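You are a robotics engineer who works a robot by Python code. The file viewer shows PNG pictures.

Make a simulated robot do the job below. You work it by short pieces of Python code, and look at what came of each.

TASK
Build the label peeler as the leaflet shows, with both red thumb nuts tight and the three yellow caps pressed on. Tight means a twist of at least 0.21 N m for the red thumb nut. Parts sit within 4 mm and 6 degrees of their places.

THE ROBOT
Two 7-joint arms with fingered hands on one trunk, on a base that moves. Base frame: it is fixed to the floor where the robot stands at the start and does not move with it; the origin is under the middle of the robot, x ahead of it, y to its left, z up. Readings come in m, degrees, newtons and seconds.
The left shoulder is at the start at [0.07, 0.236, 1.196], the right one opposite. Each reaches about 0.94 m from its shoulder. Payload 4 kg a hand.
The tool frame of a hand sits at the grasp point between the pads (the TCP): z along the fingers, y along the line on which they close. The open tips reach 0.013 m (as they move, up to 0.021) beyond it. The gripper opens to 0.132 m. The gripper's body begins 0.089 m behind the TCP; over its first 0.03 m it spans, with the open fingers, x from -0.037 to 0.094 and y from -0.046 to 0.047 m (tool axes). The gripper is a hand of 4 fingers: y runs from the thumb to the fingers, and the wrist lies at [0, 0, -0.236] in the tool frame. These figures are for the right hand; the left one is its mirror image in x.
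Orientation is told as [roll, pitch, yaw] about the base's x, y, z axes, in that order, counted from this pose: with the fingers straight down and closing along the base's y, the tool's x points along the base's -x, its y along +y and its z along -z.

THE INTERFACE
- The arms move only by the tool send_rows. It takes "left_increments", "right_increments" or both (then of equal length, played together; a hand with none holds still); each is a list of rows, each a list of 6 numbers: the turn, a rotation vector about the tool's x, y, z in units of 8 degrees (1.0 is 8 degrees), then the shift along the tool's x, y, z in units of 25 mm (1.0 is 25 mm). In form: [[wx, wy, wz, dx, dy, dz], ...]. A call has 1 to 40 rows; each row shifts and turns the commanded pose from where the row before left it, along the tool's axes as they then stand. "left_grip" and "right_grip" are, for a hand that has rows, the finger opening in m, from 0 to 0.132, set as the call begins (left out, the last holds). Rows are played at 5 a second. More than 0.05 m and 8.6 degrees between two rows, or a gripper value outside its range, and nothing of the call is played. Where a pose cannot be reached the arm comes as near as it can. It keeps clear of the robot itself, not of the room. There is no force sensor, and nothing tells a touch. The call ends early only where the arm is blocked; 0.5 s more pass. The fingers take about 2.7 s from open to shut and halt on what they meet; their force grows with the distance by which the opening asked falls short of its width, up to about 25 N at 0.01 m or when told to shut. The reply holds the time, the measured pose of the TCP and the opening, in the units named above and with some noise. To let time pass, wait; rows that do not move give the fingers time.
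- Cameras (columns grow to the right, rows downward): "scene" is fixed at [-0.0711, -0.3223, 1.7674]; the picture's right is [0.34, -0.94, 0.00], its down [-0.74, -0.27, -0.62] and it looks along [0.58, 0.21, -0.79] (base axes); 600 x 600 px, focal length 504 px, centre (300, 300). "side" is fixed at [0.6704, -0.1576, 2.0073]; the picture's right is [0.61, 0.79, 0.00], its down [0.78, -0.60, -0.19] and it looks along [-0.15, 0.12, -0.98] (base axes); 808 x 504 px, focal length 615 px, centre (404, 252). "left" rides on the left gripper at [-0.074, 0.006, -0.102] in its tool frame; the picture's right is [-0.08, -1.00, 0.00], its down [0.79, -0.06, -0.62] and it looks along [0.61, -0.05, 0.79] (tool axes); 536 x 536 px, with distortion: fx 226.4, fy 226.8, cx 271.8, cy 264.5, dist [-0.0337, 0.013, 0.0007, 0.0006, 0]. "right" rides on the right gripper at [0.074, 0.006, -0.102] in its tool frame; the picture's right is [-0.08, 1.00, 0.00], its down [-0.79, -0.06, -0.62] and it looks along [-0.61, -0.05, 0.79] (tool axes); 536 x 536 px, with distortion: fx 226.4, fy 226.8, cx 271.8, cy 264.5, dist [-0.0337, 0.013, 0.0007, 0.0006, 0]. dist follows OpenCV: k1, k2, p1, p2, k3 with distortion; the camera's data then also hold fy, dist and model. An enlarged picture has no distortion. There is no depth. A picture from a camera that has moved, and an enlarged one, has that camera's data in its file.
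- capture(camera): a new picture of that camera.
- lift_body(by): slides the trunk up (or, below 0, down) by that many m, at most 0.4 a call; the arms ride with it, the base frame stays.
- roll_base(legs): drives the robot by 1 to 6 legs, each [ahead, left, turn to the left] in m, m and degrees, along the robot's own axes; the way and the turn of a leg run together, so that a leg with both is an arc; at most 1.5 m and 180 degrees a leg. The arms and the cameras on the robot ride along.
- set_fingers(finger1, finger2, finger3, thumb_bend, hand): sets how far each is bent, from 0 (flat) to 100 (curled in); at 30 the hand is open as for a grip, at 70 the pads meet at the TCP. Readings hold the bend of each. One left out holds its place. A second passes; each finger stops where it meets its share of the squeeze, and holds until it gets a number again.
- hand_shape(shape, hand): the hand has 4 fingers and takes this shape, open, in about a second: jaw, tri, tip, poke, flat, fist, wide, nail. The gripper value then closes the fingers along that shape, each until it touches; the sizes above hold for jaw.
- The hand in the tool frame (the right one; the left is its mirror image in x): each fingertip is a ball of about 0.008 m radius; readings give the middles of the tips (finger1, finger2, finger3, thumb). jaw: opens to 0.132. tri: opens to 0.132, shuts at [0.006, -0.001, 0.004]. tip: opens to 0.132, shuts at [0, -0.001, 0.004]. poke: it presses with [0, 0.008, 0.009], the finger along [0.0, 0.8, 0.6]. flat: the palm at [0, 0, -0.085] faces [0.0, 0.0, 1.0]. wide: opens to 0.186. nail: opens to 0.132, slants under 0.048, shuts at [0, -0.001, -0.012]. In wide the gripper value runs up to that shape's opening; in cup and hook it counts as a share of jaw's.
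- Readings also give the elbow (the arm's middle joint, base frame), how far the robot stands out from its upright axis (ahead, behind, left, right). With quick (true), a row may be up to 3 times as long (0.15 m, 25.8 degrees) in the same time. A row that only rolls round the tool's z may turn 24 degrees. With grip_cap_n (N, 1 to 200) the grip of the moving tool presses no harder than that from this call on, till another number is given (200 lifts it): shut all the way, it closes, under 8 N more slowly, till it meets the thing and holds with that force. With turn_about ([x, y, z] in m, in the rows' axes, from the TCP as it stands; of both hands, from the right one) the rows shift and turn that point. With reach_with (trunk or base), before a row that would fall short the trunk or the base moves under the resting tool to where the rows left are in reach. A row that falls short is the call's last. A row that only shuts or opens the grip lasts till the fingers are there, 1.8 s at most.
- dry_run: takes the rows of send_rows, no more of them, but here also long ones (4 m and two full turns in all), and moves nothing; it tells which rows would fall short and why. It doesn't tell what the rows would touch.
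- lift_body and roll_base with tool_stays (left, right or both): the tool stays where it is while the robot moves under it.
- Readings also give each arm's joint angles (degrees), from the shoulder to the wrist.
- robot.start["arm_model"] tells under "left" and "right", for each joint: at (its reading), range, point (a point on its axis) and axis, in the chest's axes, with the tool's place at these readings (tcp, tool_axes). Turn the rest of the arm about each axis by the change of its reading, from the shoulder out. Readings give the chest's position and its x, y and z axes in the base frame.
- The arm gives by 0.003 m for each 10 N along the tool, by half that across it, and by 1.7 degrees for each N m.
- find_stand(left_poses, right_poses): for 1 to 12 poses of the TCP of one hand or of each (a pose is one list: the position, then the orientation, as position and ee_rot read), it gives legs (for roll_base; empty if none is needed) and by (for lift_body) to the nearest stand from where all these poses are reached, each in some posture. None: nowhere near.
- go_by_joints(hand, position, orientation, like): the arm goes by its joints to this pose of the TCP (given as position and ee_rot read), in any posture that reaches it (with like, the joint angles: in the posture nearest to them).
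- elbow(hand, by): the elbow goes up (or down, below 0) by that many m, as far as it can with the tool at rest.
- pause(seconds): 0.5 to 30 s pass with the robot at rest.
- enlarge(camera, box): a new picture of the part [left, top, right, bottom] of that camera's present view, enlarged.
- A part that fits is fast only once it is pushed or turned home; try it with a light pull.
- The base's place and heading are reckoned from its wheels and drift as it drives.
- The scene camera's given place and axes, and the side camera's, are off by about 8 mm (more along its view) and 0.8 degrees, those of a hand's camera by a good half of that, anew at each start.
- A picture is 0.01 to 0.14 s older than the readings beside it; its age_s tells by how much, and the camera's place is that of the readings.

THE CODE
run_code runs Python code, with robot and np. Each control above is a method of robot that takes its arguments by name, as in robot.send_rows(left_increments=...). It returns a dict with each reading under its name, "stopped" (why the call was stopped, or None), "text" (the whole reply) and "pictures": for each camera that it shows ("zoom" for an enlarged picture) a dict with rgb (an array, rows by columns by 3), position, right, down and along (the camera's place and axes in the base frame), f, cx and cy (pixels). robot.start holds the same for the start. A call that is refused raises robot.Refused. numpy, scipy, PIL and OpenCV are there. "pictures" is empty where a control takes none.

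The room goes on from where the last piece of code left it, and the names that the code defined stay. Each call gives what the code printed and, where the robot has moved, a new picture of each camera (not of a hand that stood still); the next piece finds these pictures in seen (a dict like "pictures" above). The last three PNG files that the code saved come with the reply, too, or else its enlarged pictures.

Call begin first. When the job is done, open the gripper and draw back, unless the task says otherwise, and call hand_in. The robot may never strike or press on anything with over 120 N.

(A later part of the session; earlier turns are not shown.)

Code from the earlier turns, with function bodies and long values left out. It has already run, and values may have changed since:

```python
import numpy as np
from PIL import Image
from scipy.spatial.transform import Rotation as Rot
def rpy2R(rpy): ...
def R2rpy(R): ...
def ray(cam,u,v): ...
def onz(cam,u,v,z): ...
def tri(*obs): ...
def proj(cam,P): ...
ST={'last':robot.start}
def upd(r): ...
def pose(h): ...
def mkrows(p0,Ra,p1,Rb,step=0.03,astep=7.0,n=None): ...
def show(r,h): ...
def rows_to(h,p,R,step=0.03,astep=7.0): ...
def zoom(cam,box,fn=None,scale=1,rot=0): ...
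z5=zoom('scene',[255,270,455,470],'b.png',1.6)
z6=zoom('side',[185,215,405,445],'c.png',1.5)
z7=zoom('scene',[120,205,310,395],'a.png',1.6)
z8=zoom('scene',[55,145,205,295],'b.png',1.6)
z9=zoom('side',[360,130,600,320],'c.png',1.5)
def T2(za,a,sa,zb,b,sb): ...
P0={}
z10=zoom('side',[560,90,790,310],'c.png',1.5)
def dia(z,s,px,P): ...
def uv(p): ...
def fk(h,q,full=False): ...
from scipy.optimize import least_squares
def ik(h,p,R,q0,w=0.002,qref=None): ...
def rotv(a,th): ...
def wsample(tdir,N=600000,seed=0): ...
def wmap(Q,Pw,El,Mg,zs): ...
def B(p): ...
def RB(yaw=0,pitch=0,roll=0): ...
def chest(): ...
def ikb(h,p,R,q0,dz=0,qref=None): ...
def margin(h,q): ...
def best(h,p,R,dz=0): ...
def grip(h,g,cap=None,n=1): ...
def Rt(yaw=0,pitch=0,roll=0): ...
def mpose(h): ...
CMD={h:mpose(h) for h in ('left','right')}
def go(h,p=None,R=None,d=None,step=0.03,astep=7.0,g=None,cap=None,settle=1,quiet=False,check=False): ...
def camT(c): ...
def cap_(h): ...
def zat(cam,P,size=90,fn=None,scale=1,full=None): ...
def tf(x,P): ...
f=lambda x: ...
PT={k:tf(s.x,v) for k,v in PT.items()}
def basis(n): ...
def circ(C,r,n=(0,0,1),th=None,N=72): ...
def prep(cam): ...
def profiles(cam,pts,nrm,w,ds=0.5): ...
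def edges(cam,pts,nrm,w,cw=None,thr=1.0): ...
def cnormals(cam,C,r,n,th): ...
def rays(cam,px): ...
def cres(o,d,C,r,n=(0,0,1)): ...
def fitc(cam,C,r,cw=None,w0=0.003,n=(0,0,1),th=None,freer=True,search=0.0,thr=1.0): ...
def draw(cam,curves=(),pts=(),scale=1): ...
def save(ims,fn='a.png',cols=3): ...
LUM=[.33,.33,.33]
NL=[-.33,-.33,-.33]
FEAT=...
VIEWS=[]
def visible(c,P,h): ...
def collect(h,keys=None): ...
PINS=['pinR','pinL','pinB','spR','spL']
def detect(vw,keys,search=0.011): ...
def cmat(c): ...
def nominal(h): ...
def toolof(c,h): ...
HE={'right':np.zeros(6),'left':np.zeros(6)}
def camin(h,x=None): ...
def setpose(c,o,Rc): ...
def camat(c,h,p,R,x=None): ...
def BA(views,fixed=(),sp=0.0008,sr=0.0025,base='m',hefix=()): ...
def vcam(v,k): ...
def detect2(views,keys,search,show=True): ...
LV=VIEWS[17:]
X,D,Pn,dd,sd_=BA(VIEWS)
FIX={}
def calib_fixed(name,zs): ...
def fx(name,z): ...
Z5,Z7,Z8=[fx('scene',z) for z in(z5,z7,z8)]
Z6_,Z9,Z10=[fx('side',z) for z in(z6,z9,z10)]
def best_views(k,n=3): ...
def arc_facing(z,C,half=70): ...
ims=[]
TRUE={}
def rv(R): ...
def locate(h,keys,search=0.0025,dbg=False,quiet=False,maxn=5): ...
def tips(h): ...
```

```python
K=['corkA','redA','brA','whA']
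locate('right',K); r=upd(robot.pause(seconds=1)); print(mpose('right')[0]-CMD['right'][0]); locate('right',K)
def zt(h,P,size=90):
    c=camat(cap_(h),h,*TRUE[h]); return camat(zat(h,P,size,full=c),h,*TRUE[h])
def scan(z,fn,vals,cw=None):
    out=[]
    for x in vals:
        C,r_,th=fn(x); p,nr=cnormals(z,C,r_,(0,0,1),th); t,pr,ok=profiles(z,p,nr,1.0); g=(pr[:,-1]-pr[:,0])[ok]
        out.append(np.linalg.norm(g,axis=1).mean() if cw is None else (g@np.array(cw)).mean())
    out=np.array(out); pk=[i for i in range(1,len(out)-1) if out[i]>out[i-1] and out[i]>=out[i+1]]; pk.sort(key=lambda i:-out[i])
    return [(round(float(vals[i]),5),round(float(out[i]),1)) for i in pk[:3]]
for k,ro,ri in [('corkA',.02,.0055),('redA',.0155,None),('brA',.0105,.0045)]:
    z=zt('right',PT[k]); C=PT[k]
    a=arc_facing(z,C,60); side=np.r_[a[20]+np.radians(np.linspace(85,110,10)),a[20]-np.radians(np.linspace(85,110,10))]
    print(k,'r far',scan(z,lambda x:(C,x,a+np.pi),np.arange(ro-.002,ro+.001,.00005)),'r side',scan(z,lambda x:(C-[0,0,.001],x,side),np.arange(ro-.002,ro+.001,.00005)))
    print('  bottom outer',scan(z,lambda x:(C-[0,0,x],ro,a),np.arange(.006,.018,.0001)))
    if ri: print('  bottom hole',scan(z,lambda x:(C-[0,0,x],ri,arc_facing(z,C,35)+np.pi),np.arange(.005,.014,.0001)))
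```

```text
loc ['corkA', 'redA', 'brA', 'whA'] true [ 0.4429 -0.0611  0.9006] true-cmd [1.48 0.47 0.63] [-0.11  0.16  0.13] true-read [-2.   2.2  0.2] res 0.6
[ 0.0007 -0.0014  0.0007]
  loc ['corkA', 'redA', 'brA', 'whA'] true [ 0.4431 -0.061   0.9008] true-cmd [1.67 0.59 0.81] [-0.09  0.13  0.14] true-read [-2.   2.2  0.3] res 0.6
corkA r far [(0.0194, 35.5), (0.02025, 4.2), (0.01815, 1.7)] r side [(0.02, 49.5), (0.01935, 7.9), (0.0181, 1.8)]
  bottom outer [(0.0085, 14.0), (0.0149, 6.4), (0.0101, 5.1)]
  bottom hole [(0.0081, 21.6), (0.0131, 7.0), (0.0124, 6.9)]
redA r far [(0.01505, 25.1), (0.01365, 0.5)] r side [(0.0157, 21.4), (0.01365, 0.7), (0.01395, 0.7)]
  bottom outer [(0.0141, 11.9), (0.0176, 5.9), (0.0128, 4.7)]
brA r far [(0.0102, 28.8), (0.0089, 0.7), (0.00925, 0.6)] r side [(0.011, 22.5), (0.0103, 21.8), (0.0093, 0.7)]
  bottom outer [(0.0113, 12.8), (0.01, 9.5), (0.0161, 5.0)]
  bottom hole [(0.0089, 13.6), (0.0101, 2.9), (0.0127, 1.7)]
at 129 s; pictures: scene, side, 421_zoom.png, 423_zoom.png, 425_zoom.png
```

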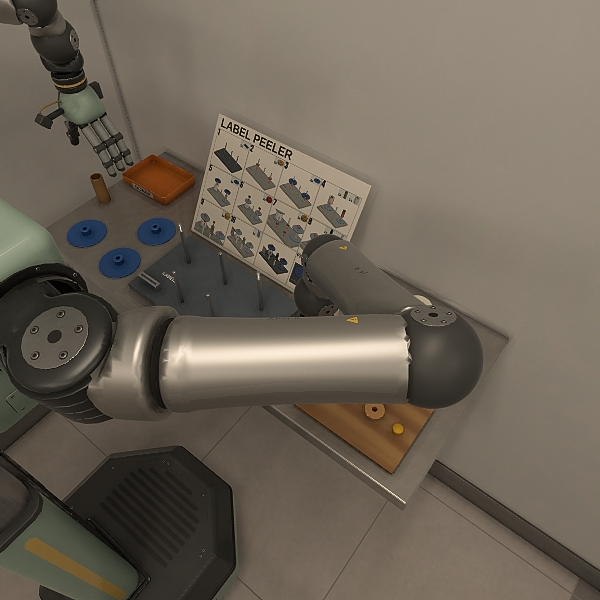

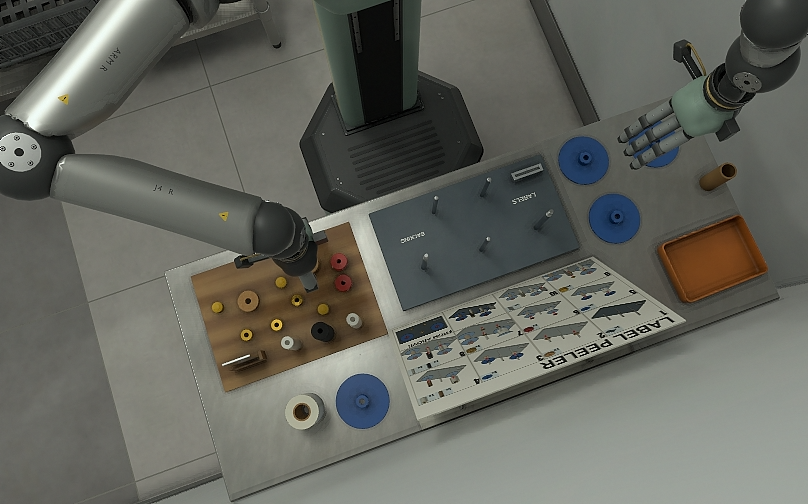

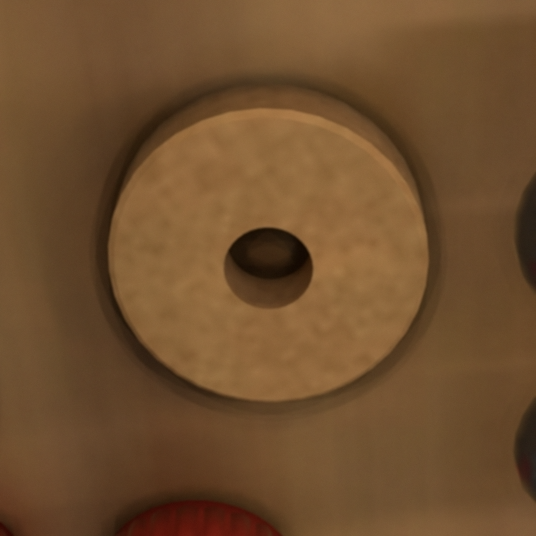

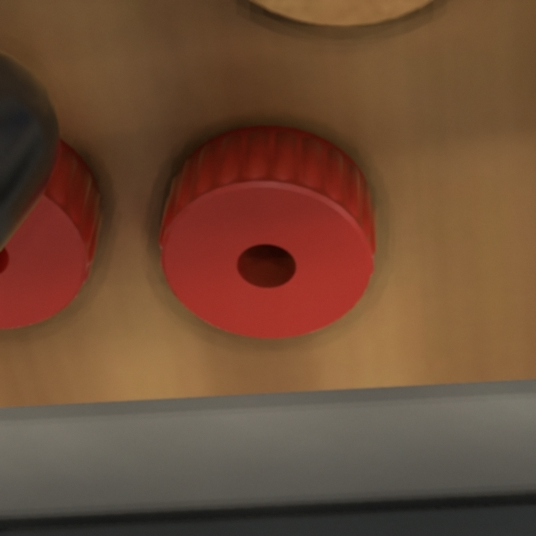

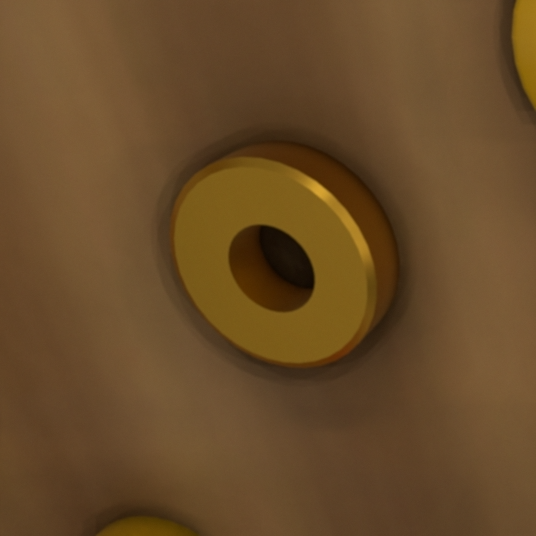

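```python
import inspect
def locate(h,keys,search=0.0035,dbg=False,quiet=False,maxn=4):
    c=cap_(h); p0,Ra=toolof(c,h); p0=(p0+mpose(h)[0])/2; cc=camat(c,h,p0,Ra); ob=[];ims=[]
    for k in keys:
        if len(ob)>=maxn: break
        if (PT[k]-cc['position'])@cc['along']<0.04: continue
        u,v=proj(cc,PT[k])
        if not(25<u<511 and 25<v<420): continue
        z=camat(zat(h,PT[k],90,full=cc),h,p0,Ra); r_,cw=FEAT[k]
        F=fitc(z,PT[k],r_,cw,search=search,w0=0.0005,freer=k not in PINS,thr=0.5)
        good=bool(F) and F['frac']>(0.6 if k in PINS else 0.8) and F['rms']<(0.55 if k in PINS else .4) and abs(F['r']/r_-1)<0.06
        if good: ob.append((k,z,proj(z,F['C'])))
        if dbg and F: ims.append(draw(z,[circ(F['C'],F['r'])]))
    def res(x):
        p=p0+x[:3];R=Rot.from_rotvec(x[3:]).as_matrix()@Ra
        return np.concatenate([(proj(camat(z,h,p,R),PT[k])-px)/(0.6 if k in PINS else 0.3) for k,z,px in ob]+[x[:3]/0.001,x[3:]/0.001])
    s=least_squares(res,np.zeros(6),x_scale=1e-3,loss='soft_l1',f_scale=2)
    p=p0+s.x[:3];R=Rot.from_rotvec(s.x[3:]).as_matrix()@Ra; TRUE[h]=(p,R); ST['nob']=len(ob)
    if dbg and ims: save(ims,'loc.png')
    if not quiet: print('  loc',[k for k,_,_ in ob],'true',p,'true-cmd',np.round((p-CMD[h][0])*1e3,2),np.round(rv(R@CMD[h][1].T),2),'true-read',np.round(s.x[:3]*1e3,1),'res %.1f'%(np.abs(s.fun[:-6]).max() if ob else -1))
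    return p,R
def Rx(a): return Rot.from_euler('x',a,degrees=True).as_matrix()
def Ry(a): return Rot.from_euler('y',a,degrees=True).as_matrix()
def Rz(a): return Rot.from_euler('z',a,degrees=True).as_matrix()
def goT(h,p,R=None,**kw):
    """move so that the true pose becomes p, using the last located error"""
    e=TRUE[h][0]-CMD[h][0]; r=go(h,np.array(p)-e,R,**kw); TRUE[h]=(np.array(p,float),CMD[h][1]); return r
def blank(): Image.fromarray(np.zeros((8,8,3),np.uint8)).save('z.png')
Rg=Rt(90)@Rx(-1.7)
C=PT['corkA']; off=Rg@np.array([0,-0.0005,0.0043])
K=['corkA','redA','brA','whA']
for zz in (0.865,0.858,0.8565,0.8555,0.8545,0.8535):
    goT('right',[C[0]-off[0],C[1]-off[1],zz],Rg,step=0.012,settle=2,quiet=True); print(zz,tips('right')[:,2]); locate('right',K)
    if TRUE['right'][0][2]>zz+0.0005 and zz<0.857: break
blank()
```

```text
0.865 [0.0039 0.0051 0.0049 0.0026]
  loc ['corkA', 'redA', 'brA'] true [ 0.4419 -0.0607  0.865 ] true-cmd [2.51 1.45 0.84] [ 0.1  -0.02  0.19] true-read [0.5 1.  0.1] res 0.2
0.858 [0.0039 0.0051 0.0049 0.0026]
  loc ['corkA', 'redA', 'brA'] true [ 0.4409 -0.0626  0.8585] true-cmd [2.36 0.38 1.32] [ 0.11 -0.02  0.17] true-read [0.8 0.4 0.5] res 0.7
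0.8565 [0.0039 0.0051 0.0049 0.0034]
  loc ['corkA', 'redA', 'brA'] true [ 0.4416 -0.0616  0.8576] true-cmd [2.83 0.32 2.42] [ 0.03 -0.27  0.09] true-read [ 0.6  0.5 -0.1] res 0.2
at 131 s; pictures: scene, right, side, z.png
```

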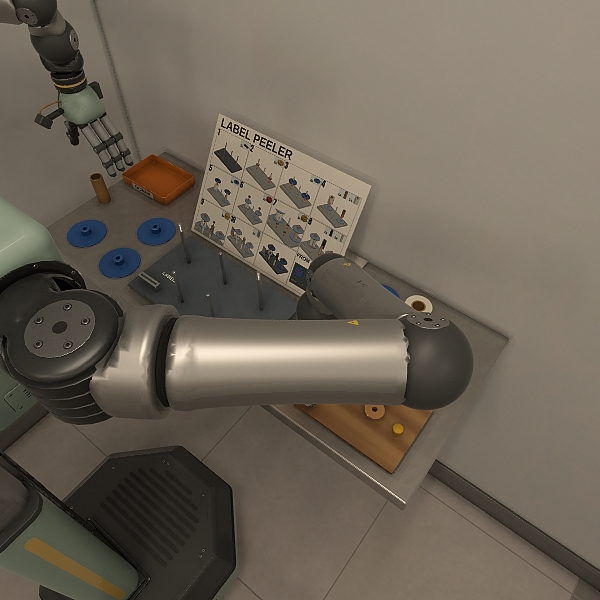

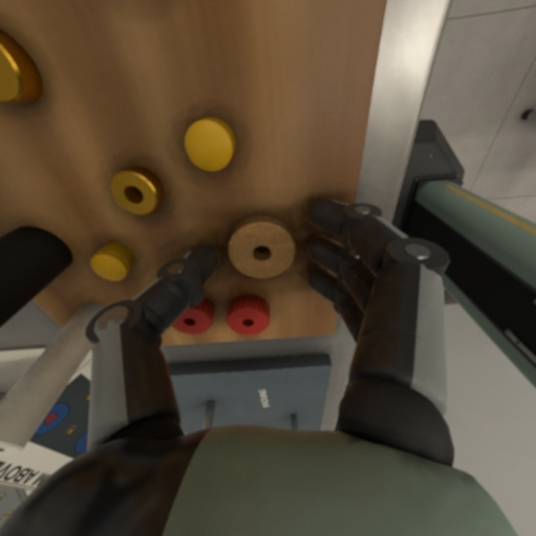

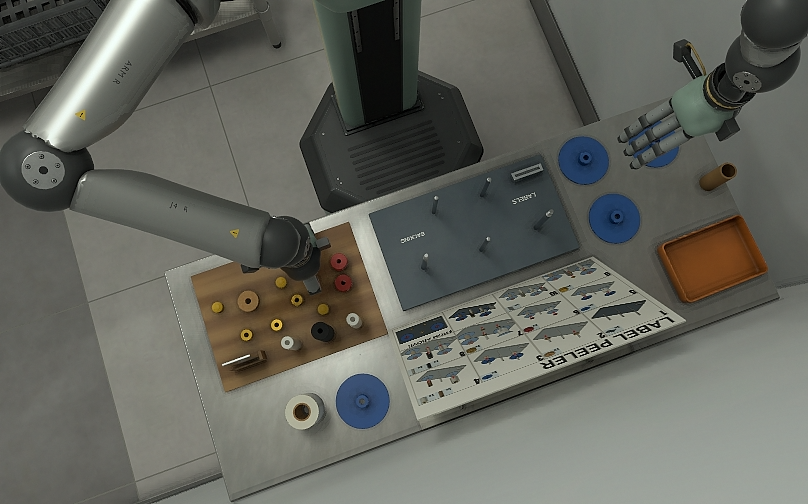

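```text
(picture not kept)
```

```python
def toolcam(c,h): return camat(c,h,np.zeros(3),np.eye(3))
def sph(cam,C,r,N=60):
    d=C-cam['position'];L=np.linalg.norm(d);return circ(C-d/L*r*r/L,r*np.sqrt(1-r*r/L/L),d,N=N)
ct=toolcam(cap_('right'),'right'); T=tips('right'); print(T)
ims=[]
for i in (0,1,3):
    z=toolcam(zat('right',T[i],90,full=ct),'right'); z['rgb']=np.clip(255*(z['rgb']/255.)**0.6,0,255).astype(np.uint8)
    ims.append(draw(z,[sph(z,t,0.008) for t in T]))
save(ims)
```

```text
[[ 0.0228  0.0332  0.0039]
 [-0.0002  0.0347  0.0051]
 [-0.0234  0.0338  0.0049]
 [ 0.0003 -0.0349  0.0034]]
at 131 s; pictures: a.png
```

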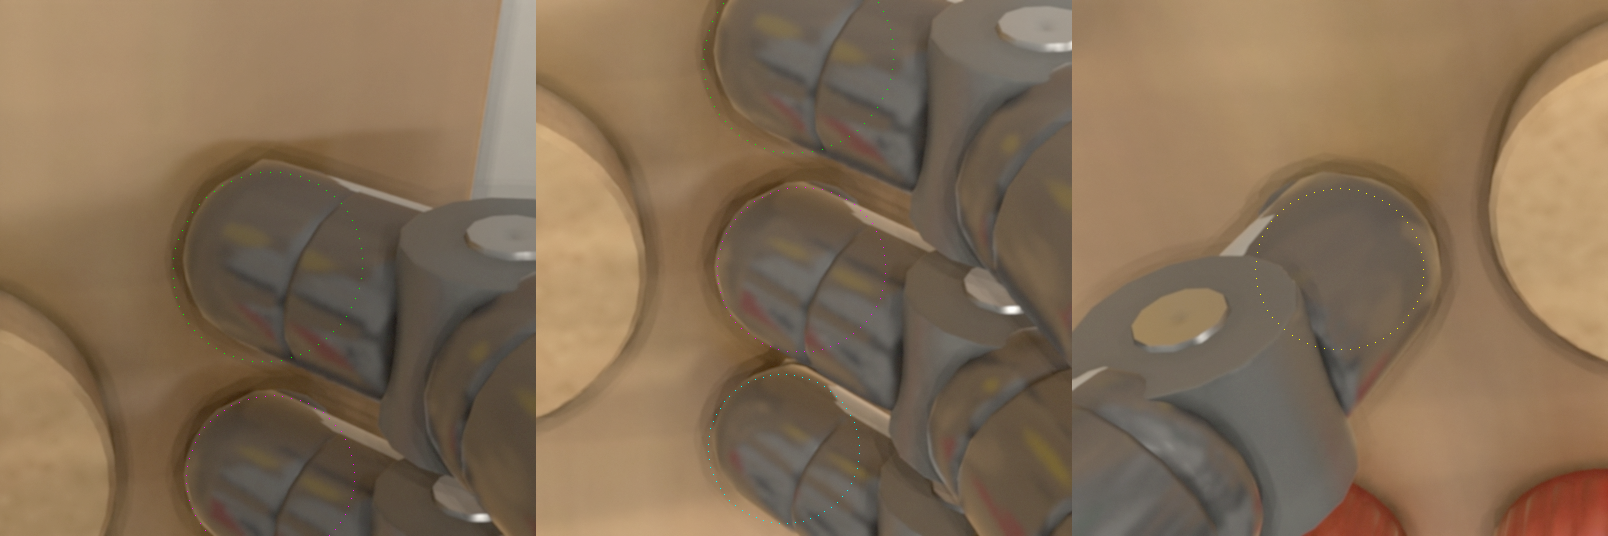

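```python
Rg=Rt(90)
go('right',d=[0,0,0.004],quiet=True); go('right',R=Rg,settle=2,quiet=True); locate('right',K)
goT('right',[C[0],C[1],0.859],Rg,settle=2,quiet=True); locate('right',K)
for i in range(5):
    e=TRUE['right'][0]-[C[0],C[1],0]
    go('right',d=[-e[0]*.7,-e[1]*.7,-0.001],settle=2,quiet=True); zprev=TRUE['right'][0][2]; locate('right',K)
    if zprev-TRUE['right'][0][2]<0.0004 and i>0: break
blank()
```

```text
loc ['corkA', 'redA', 'brA'] true [ 0.4404 -0.0605  0.8607] true-cmd [1.63 1.46 1.48] [-0.09  0.25  0.17] true-read [0.1 1.5 0.4] res 0.5
  loc ['corkA', 'redA', 'brA'] true [ 0.4414 -0.0619  0.8588] true-cmd [1.6  1.09 1.24] [-0.08  0.33  0.16] true-read [ 0.7  0.7 -0.7] res 0.4
  loc ['corkA', 'redA', 'brA'] true [ 0.4419 -0.0618  0.8577] true-cmd [2.05 0.93 1.18] [-0.11  0.27  0.15] true-read [0.5 1.4 0.3] res 0.3
  loc ['corkA', 'redA', 'brA'] true [ 0.4414 -0.0618  0.8573] true-cmd [1.83 0.76 1.74] [-0.08  0.32  0.15] true-read [0.4 1.4 0.2] res 0.4
  loc ['corkA', 'redA', 'brA'] true [ 0.4414 -0.0617  0.8574] true-cmd [1.82 0.67 2.9 ] [-0.12  0.19  0.16] true-read [0.5 1.3 0.2] res 0.4
at 136 s; pictures: scene, side, z.png
```

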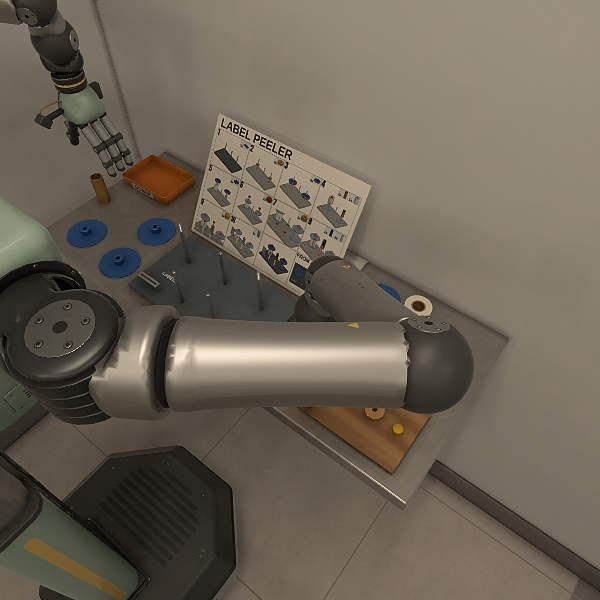

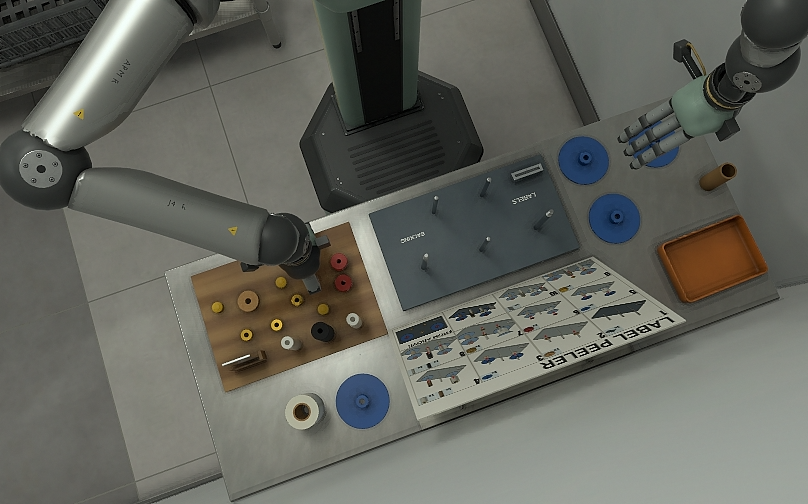

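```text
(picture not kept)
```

```python
go('right',d=[0,0,0.0017],settle=1,quiet=True); locate('right',K)
zb=zt('right',C)
r=grip('right',0.0,cap=6); r=grip('right',0.0,cap=6,n=3); print(r['right_finger_gap'],tips('right'))
locate('right',['redA','brA','redB','brB']); za=zt('right',C)
go('right',d=[0,0,0.024],step=0.008,settle=1); print(tips('right'))
ct=toolcam(cap_('right'),'right'); zc=toolcam(zat('right',np.array([0,0,0.006]),130,full=ct),'right')
save([draw(zb,[circ(C,.0055)]),draw(za,[circ(C,.0055)]),zc['rgb']])
```

```text
loc ['corkA', 'redA', 'brA'] true [ 0.4409 -0.0614  0.8576] true-cmd [1.31 0.94 1.37] [-0.06  0.35  0.16] true-read [0.2 0.8 0.5] res 0.8
0.0265 [[ 0.0229  0.0117  0.0054]
 [ 0.      0.0252  0.0046]
 [-0.0227  0.0117  0.0049]
 [ 0.     -0.0262  0.003 ]]
  loc ['redA', 'brA'] true [ 0.4411 -0.0615  0.8573] true-cmd [1.51 0.86 1.06] [-0.06  0.4   0.16] true-read [0.2 0.8 0.4] res 0.1
right t140.4 cmd [ 0.4396 -0.0624  0.8802] err mm [ 1.1 -0.5  0.1] deg [-0.1  0.4  0.1] gap 0.0247 q [95, 59, -122, 120, -65, -11, -32]
[[ 0.0232  0.0118  0.0052]
 [ 0.      0.0252  0.0046]
 [-0.0227  0.0117  0.0049]
 [ 0.0001 -0.0262  0.0041]]
at 140 s; pictures: scene, right, side, a.png
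```

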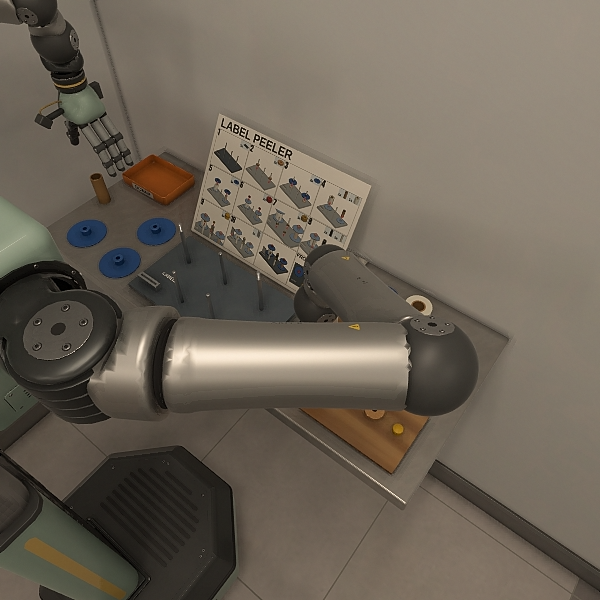

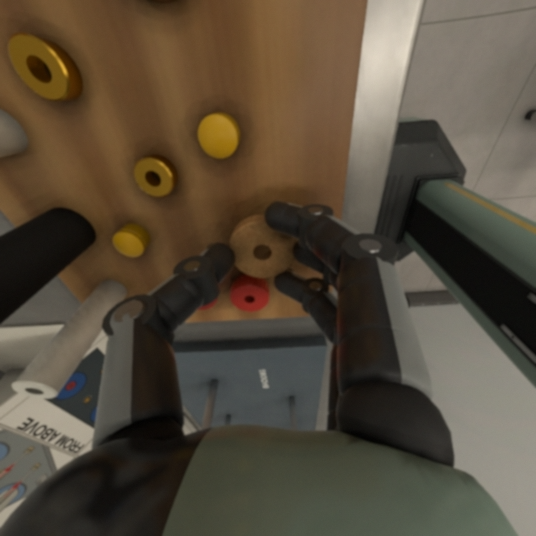

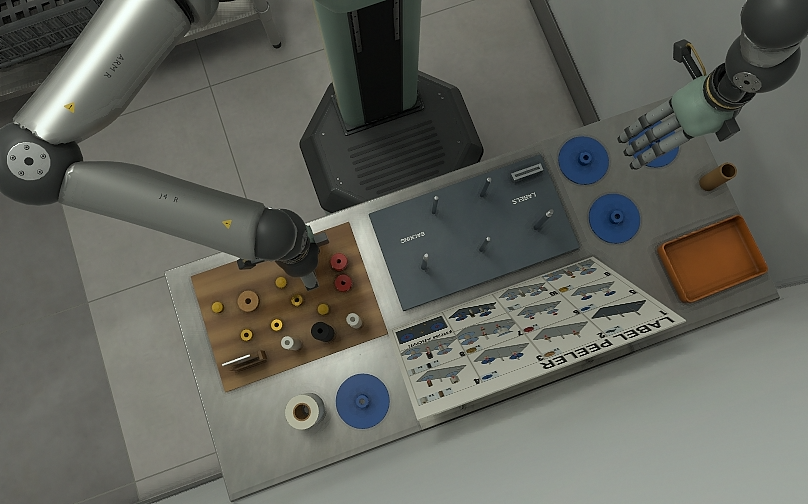

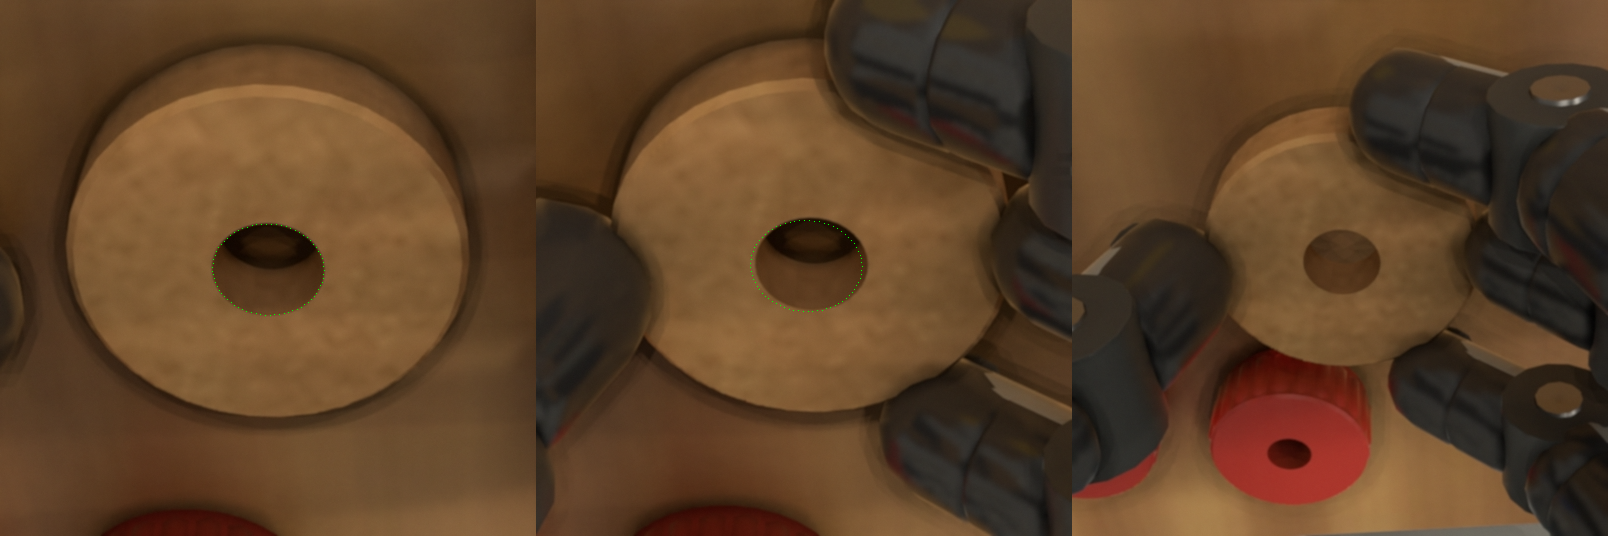

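```python
def curve_pts(cam,C,n,cv):
    """returns 3D points and 3D tangents of one model curve; angles are counted from the side that faces the camera"""
    n=n/np.linalg.norm(n); d=cam['position']-C; a=d-n*(d@n); L=np.linalg.norm(a); a/=L; b=np.cross(n,a)
    if cv[0]=='c':
        _,r,dz,a0,a1,cw=cv; th=np.radians(np.linspace(a0,a1,max(8,int(abs(a1-a0)/4))))
        rad=np.cos(th)[:,None]*a+np.sin(th)[:,None]*b
        return C+n*dz+r*rad,-np.sin(th)[:,None]*a+np.cos(th)[:,None]*b,rad
    _,r,z0,z1,sg,cw=cv; th=sg*np.arccos(r/L); rad=np.cos(th)*a+np.sin(th)*b; zz=np.linspace(z0,z1,40)
    return C+zz[:,None]*n+r*rad,np.tile(n,(40,1)),np.tile(rad,(40,1))
def curve_px(cam,C,n,cv):
    P,Tn,rad=curve_pts(cam,C,n,cv); p=proj(cam,P); t=proj(cam,P+Tn*1e-5)-p; t/=np.linalg.norm(t,axis=1)[:,None]
    nr=np.c_[t[:,1],-t[:,0]]; sg=np.sign(((proj(cam,P+rad*1e-5)-p)*nr).sum(1)); return p,nr*sg[:,None]
def fitpart(cams,C,n,curves,ws=(10,6,4,3,2.5,2.5),sp=0.01,st=0.1,thr=0.8,Cp=None,quiet=False,spv=None):
    if isinstance(cams,dict): cams=[cams]
    C0=np.array(C if Cp is None else Cp,float);n0=np.array(n,float)/np.linalg.norm(n);a,b=basis(n0); x=np.r_[np.array(C)-C0,0,0]
    un=lambda x:(C0+x[:3],(n0+a*x[3]+b*x[4])/np.linalg.norm(n0+a*x[3]+b*x[4]))
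    spv=np.ones(3)*sp if spv is None else np.array(spv)
    for w in ws:
        E=[]
        for cam in cams:
            for cv in curves:
                p,nr=curve_px(cam,*un(x),cv); e,ok,s_=edges(cam,p,nr,w,cv[-1],thr); E.append((cam,cv,e,ok))
        def res(x):
            out=[]
            for cam,cv,e,ok in E:
                p,nr=curve_px(cam,*un(x),cv); out.append(((e-p)*nr).sum(1)[ok])
            return np.concatenate(out)
        def full(x):
            r_=res(x); f=max(0.5,w/5); r_=np.sign(r_)*f*np.sqrt(np.log1p((r_/f)**2))
            return np.r_[r_/1.0,x[:3]/spv,x[3:]/st]
        s=least_squares(full,x,x_scale=[1e-3]*3+[.02]*2); x=s.x
    r_=res(x); C,n=un(x); sdv=np.sqrt(np.diag(np.linalg.inv(s.jac.T@s.jac)))
    inl=[];i=0
    for cam,cv,e,ok in E: m=ok.sum(); inl.append(round(float((np.abs(r_[i:i+m])<1).sum()/len(ok)),2)); i+=m
    if not quiet: print('  part C',np.round(C*1e3,2),'n',np.round(n,4),'inl',inl,'rms %.2f'%np.sqrt(np.mean(r_[np.abs(r_)<1.5]**2)),'sd',np.round(sdv[:3]*1e3,2),np.round(np.degrees(sdv[3:]),2))
    return C,n
def drawpart(cam,C,n,curves,gam=1):
    c=dict(cam); 
    if gam!=1: c['rgb']=np.clip(255*(cam['rgb']/255.)**gam,0,255).astype(np.uint8)
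    return draw(c,[curve_pts(cam,C,n,cv)[0] for cv in curves])
M_CORK=[('c',.00553,0,0,356,LUM),('c',.0194,0,125,235,None),('c',.02,-.0006,-75,75,NL),('c',.02,-.0084,-60,60,None)]
UP=np.array([0,0,1.]); DN=-UP
print('true',C*1e3); Cf,nf=fitpart(zb,C,UP,M_CORK)
def ztool(h,P,size=90):
    ct=toolcam(cap_(h),h); return toolcam(zat(h,np.array(P,float),size,full=ct),h)
go('right',d=[0,0,0.10],step=0.025,settle=1)
zc=ztool('right',[0,0,0.006])
Ch,nh=fitpart(zc,np.array([0,0,0.0058]),DN,M_CORK)
save([drawpart(zb,Cf,nf,M_CORK),drawpart(zc,Ch,nh,M_CORK)])
```

```text
true [441.4629 -61.5616 851.4974]
  part C [441.44 -61.83 851.85] n [0.0022 0.0107 0.9999] inl [1.0, 0.93, 0.92, 0.57] rms 0.51 sd [0.02 0.09 0.13] [0.2  0.17]
right t141.8 cmd [ 0.4396 -0.0624  0.9802] err mm [-0.3  1.1  1.5] deg [0.1 0.2 0.1] gap 0.024 q [110, 63, -117, 129, -77, 1, -26]
  part C [ 0.58 -0.1   6.18] n [-0.002  -0.022  -0.9998] inl [0.75, 0.81, 0.32, 0.3] rms 0.56 sd [0.11 0.03 0.18] [0.22 0.26]
at 142 s; pictures: scene, right, side, a.png
```

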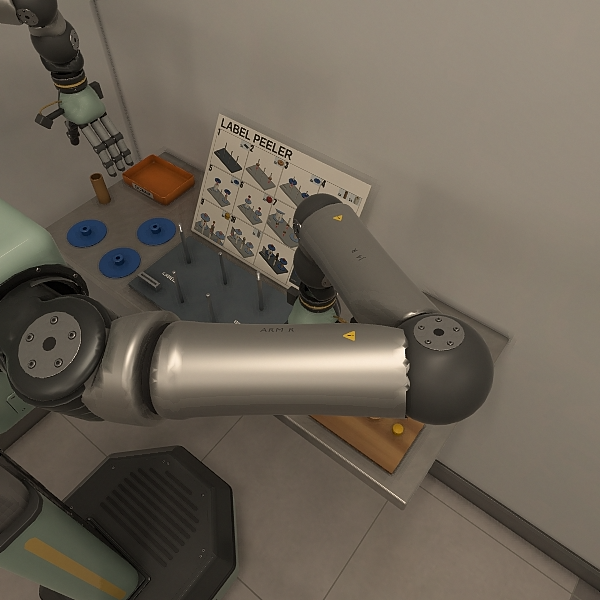

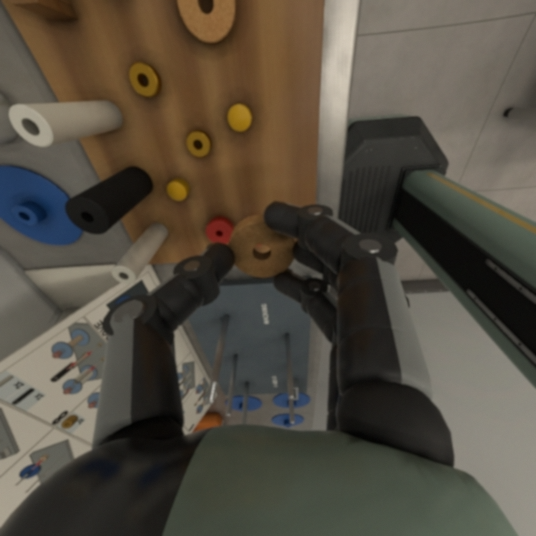

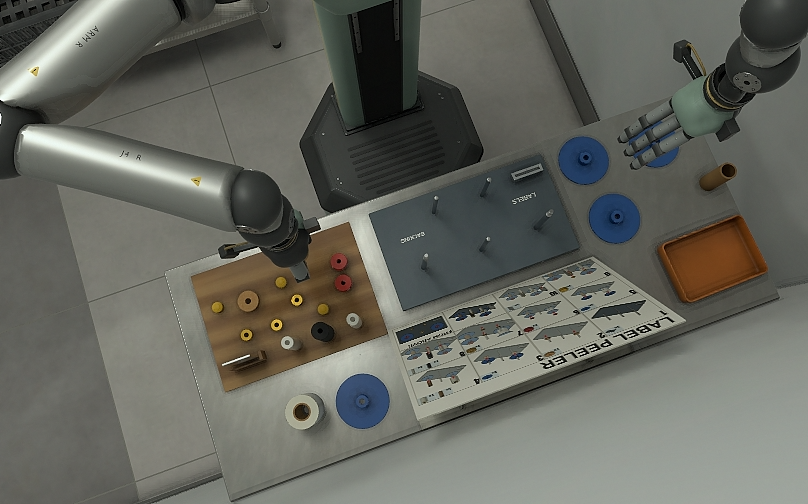

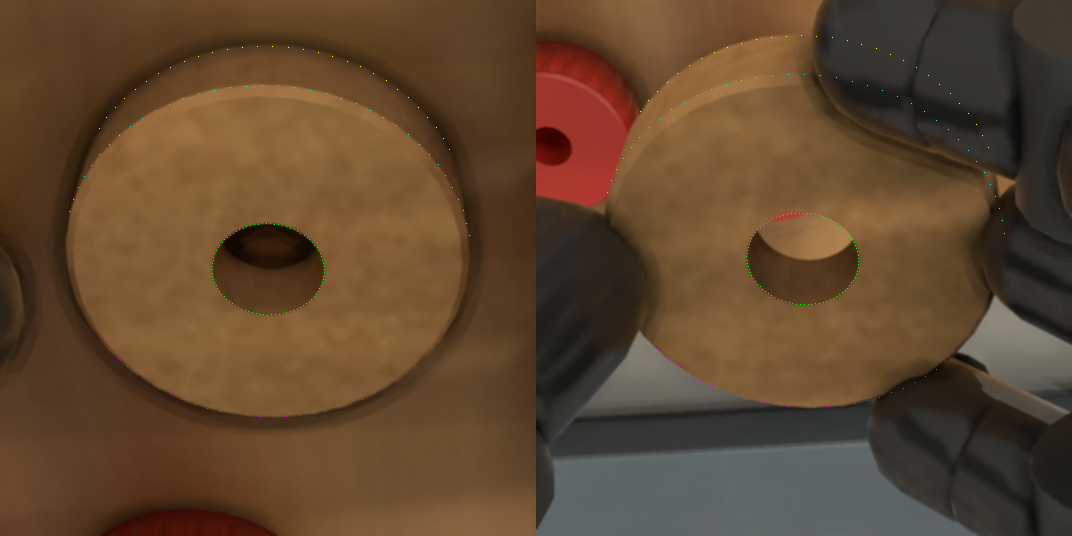

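```python
FEAT.pop('corkA_',None)
GONE={'corkA'}
def near(h,pref=()):
    p=CMD[h][0]; ks=[k for k in FEAT if k not in GONE and k!='roll']; ks.sort(key=lambda k:np.linalg.norm(PT[k]-p)); return list(pref)+[k for k in ks if k not in pref]
def over(h,hole,target,R,tol=0.0003,keys=None,it=3,step=0.02,**kw):
    """bring the tool-frame point `hole` to `target` by looking"""
    for i in range(it):
        p,Rm=TRUE[h]; Re=Rm@CMD[h][1].T
        want=np.array(target)-Re@R@hole
        goT(h,want,R,settle=2,quiet=True,step=step)
        p,Rm=locate(h,keys or near(h),quiet=True,**kw); e=p+Rm@hole-target
        print('  over: err mm',np.round(e*1e3,2),'n',ST['nob'],'true-cmd',np.round((p-CMD[h][0])*1e3,1),np.round(rv(Rm@CMD[h][1].T),2))
        if np.linalg.norm(e[:2])<tol and abs(e[2])<0.001: break
    return e
go('right',[0.46,-0.04,1.035],Rt(60),check=True)
go('right',[PT['spR'][0],PT['spR'][1],1.04],Rt(0),check=True,settle=2)
locate('right',near('right'),dbg=True)
zc=ztool('right',[0,0,0.006]); Ch,nh=fitpart(zc,Ch,DN,M_CORK)
hole=Ch+[-0.00025,0,0.0003]-nh*0.009
over('right',hole,PT['spR']+[0,0,0.003],Rt(0))
zc=ztool('right',[0,0,0.006]); Ch,nh=fitpart(zc,Ch,DN,M_CORK); save([drawpart(zc,Ch,nh,M_CORK)])
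```

```text
right t143.3 cmd [ 0.46  -0.04   1.035] err mm [0.9 0.5 2.3] deg [-0.1  0.3  0. ] gap 0.0239 q [121, 56, -121, 127, -76, 11, 8]
right t146.6 cmd [0.5247 0.1418 1.04  ] err mm [1.9 0.7 3.2] deg [0.3 0.  0.1] gap 0.0246 q [114, 24, -113, 110, -71, 16, 83]
  loc ['pinR', 'pinB', 'whA', 'redB'] true [0.526  0.1429 1.0424] true-cmd [1.35 1.11 2.43] [ 0.22 -0.04  0.11] true-read [-0.5  0.7 -0.6] res 0.3
  part C [ 0.58 -0.05  6.37] n [ 0.0018 -0.0097 -1.    ] inl [1.0, 0.74, 0.51, 0.47] rms 0.49 sd [0.11 0.03 0.16] [0.2  0.28]
  over: err mm [ 0.09 -0.42 -0.85] n 4 true-cmd [1.4 0.7 1.6] [ 0.22 -0.03  0.11]
  over: err mm [-0.58 -0.5   0.64] n 4 true-cmd [0.9 0.2 2.2] [ 0.21 -0.03  0.12]
  over: err mm [-0.09 -0.2  -0.11] n 4 true-cmd [0.8 0.  2.1] [ 0.2  -0.04  0.11]
  part C [0.52 0.02 6.4 ] n [ 0.0032 -0.0037 -1.    ] inl [0.76, 0.7, 0.43, 0.47] rms 0.52 sd [0.1  0.03 0.16] [0.19 0.28]
at 149 s; pictures: scene, right, side, loc.png, a.png
```

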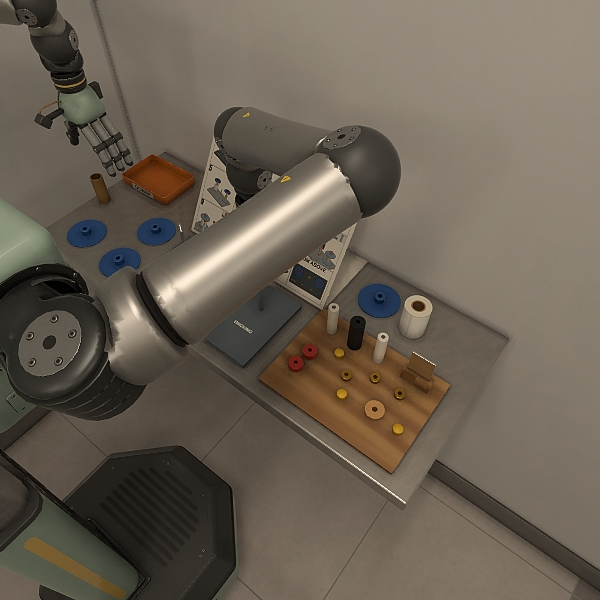

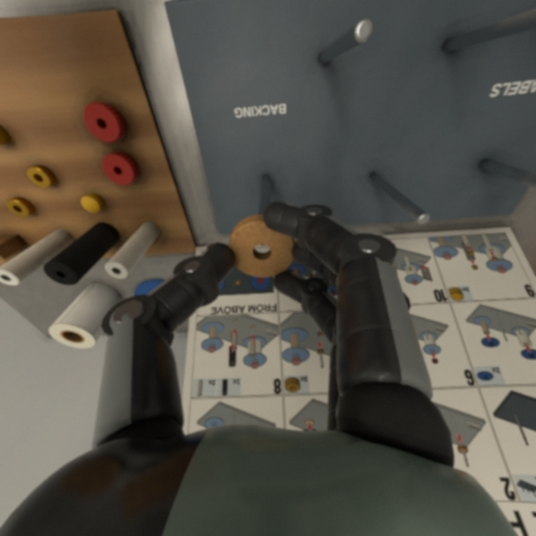

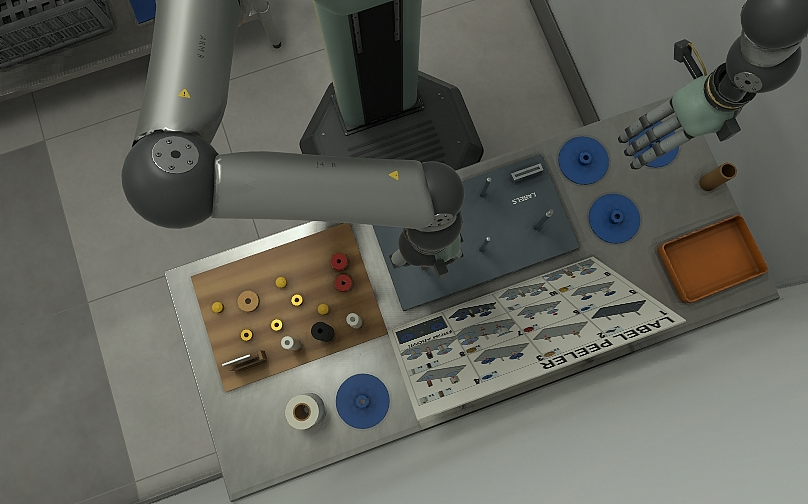

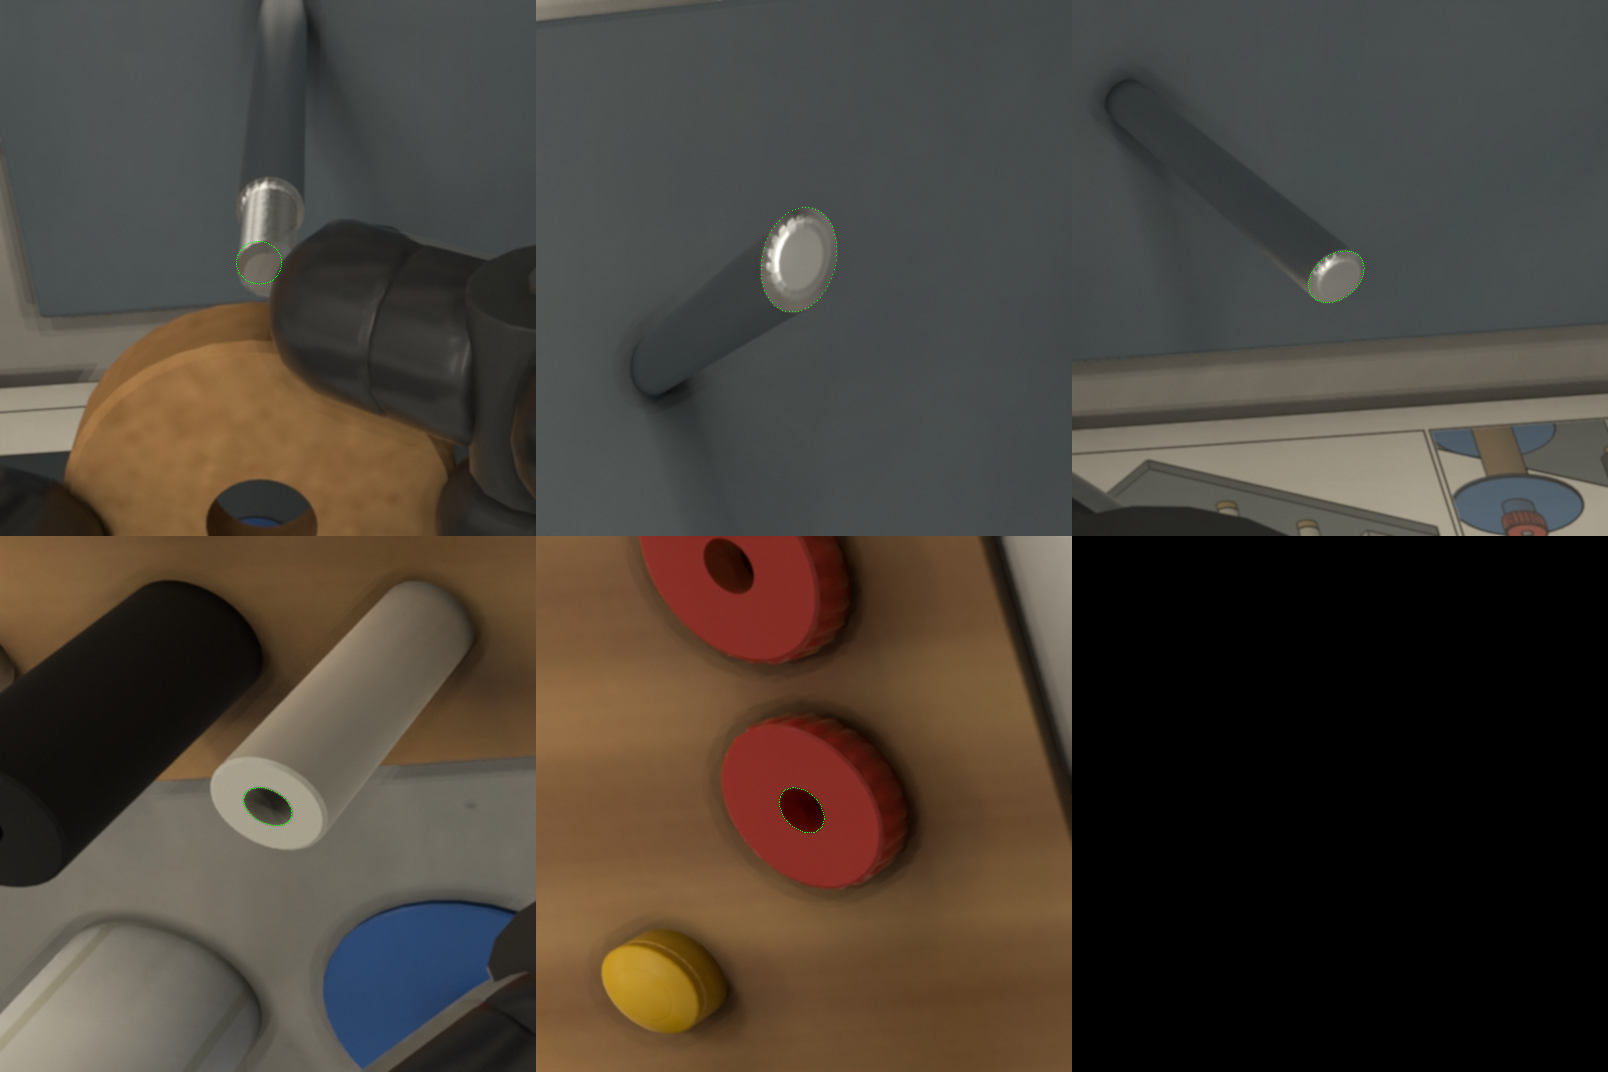

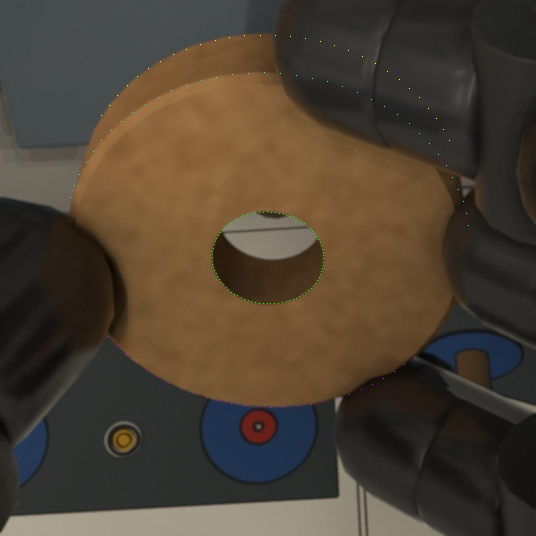

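```python
def lower(h,hole,axis,zs,R,model=None,Ch=None,keys=None,size=90,step=0.006,gain=1.0,maxn=3):
    ims=[]
    for zz in zs:
        p,Rm=TRUE[h]; e=p+Rm@hole-np.r_[axis[:2],zz]
        go(h,d=[-e[0]*gain,-e[1]*gain,-e[2]],step=step,settle=1,quiet=True)
        p,Rm=locate(h,keys or near(h),quiet=True,maxn=maxn); e=p+Rm@hole-np.r_[axis[:2],zz]
        print('z %.4f err mm'%zz,np.round(e*1e3,2),'n',ST['nob'],'true-cmd',np.round((p-CMD[h][0])*1e3,1),'gap',ST['last'][h+'_finger_gap'])
        if model:
            zc=ztool(h,Ch,size); C2,n2=fitpart(zc,Ch,DN,model); ims.append(drawpart(zc,C2,n2,model))
            if np.linalg.norm(C2-Ch)>0.002 or e[2]>0.002: print('MOVED/BLOCKED'); break
    if ims: save(ims)
lower('right',hole,PT['spR'],[0.975,0.964,0.956,0.947],Rt(0),M_CORK,Ch,keys=['pinR','pinB','whA','redB','redA','brA'])
```

```text
z 0.9750 err mm [ 0.16 -0.15  0.43] n 3 true-cmd [ 1.  -0.2  2.5] gap 0.0247
  part C [0.57 0.04 6.31] n [ 0.0038 -0.0032 -1.    ] inl [0.9, 0.74, 0.41, 0.5] rms 0.48 sd [0.1  0.03 0.16] [0.19 0.26]
z 0.9640 err mm [-0.51  0.65 -0.41] n 3 true-cmd [0.4 0.5 2.1] gap 0.0247
  part C [0.43 0.02 6.57] n [ 0.0069  0.0024 -1.    ] inl [0.58, 0.89, 0.51, 0.3] rms 0.55 sd [0.11 0.03 0.17] [0.2  0.25]
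z 0.9560 err mm [ 0.75 -0.34 -0.31] n 3 true-cmd [1.2 0.1 1.8] gap 0.0248
  part C [ 0.32 -0.08  6.66] n [-0.0033 -0.0039 -1.    ] inl [0.6, 0.89, 0.62, 0.4] rms 0.49 sd [0.1  0.03 0.16] [0.2  0.25]
z 0.9470 err mm [-0.32  0.83 -0.05] n 3 true-cmd [0.8 1.  1.8] gap 0.0248
  part C [ 0.41 -0.17  6.71] n [ 0.0022 -0.006  -1.    ] inl [0.69, 0.7, 0.57, 0.43] rms 0.59 sd [0.1  0.03 0.16] [0.2  0.27]
at 153 s; pictures: scene, right, side, a.png
```

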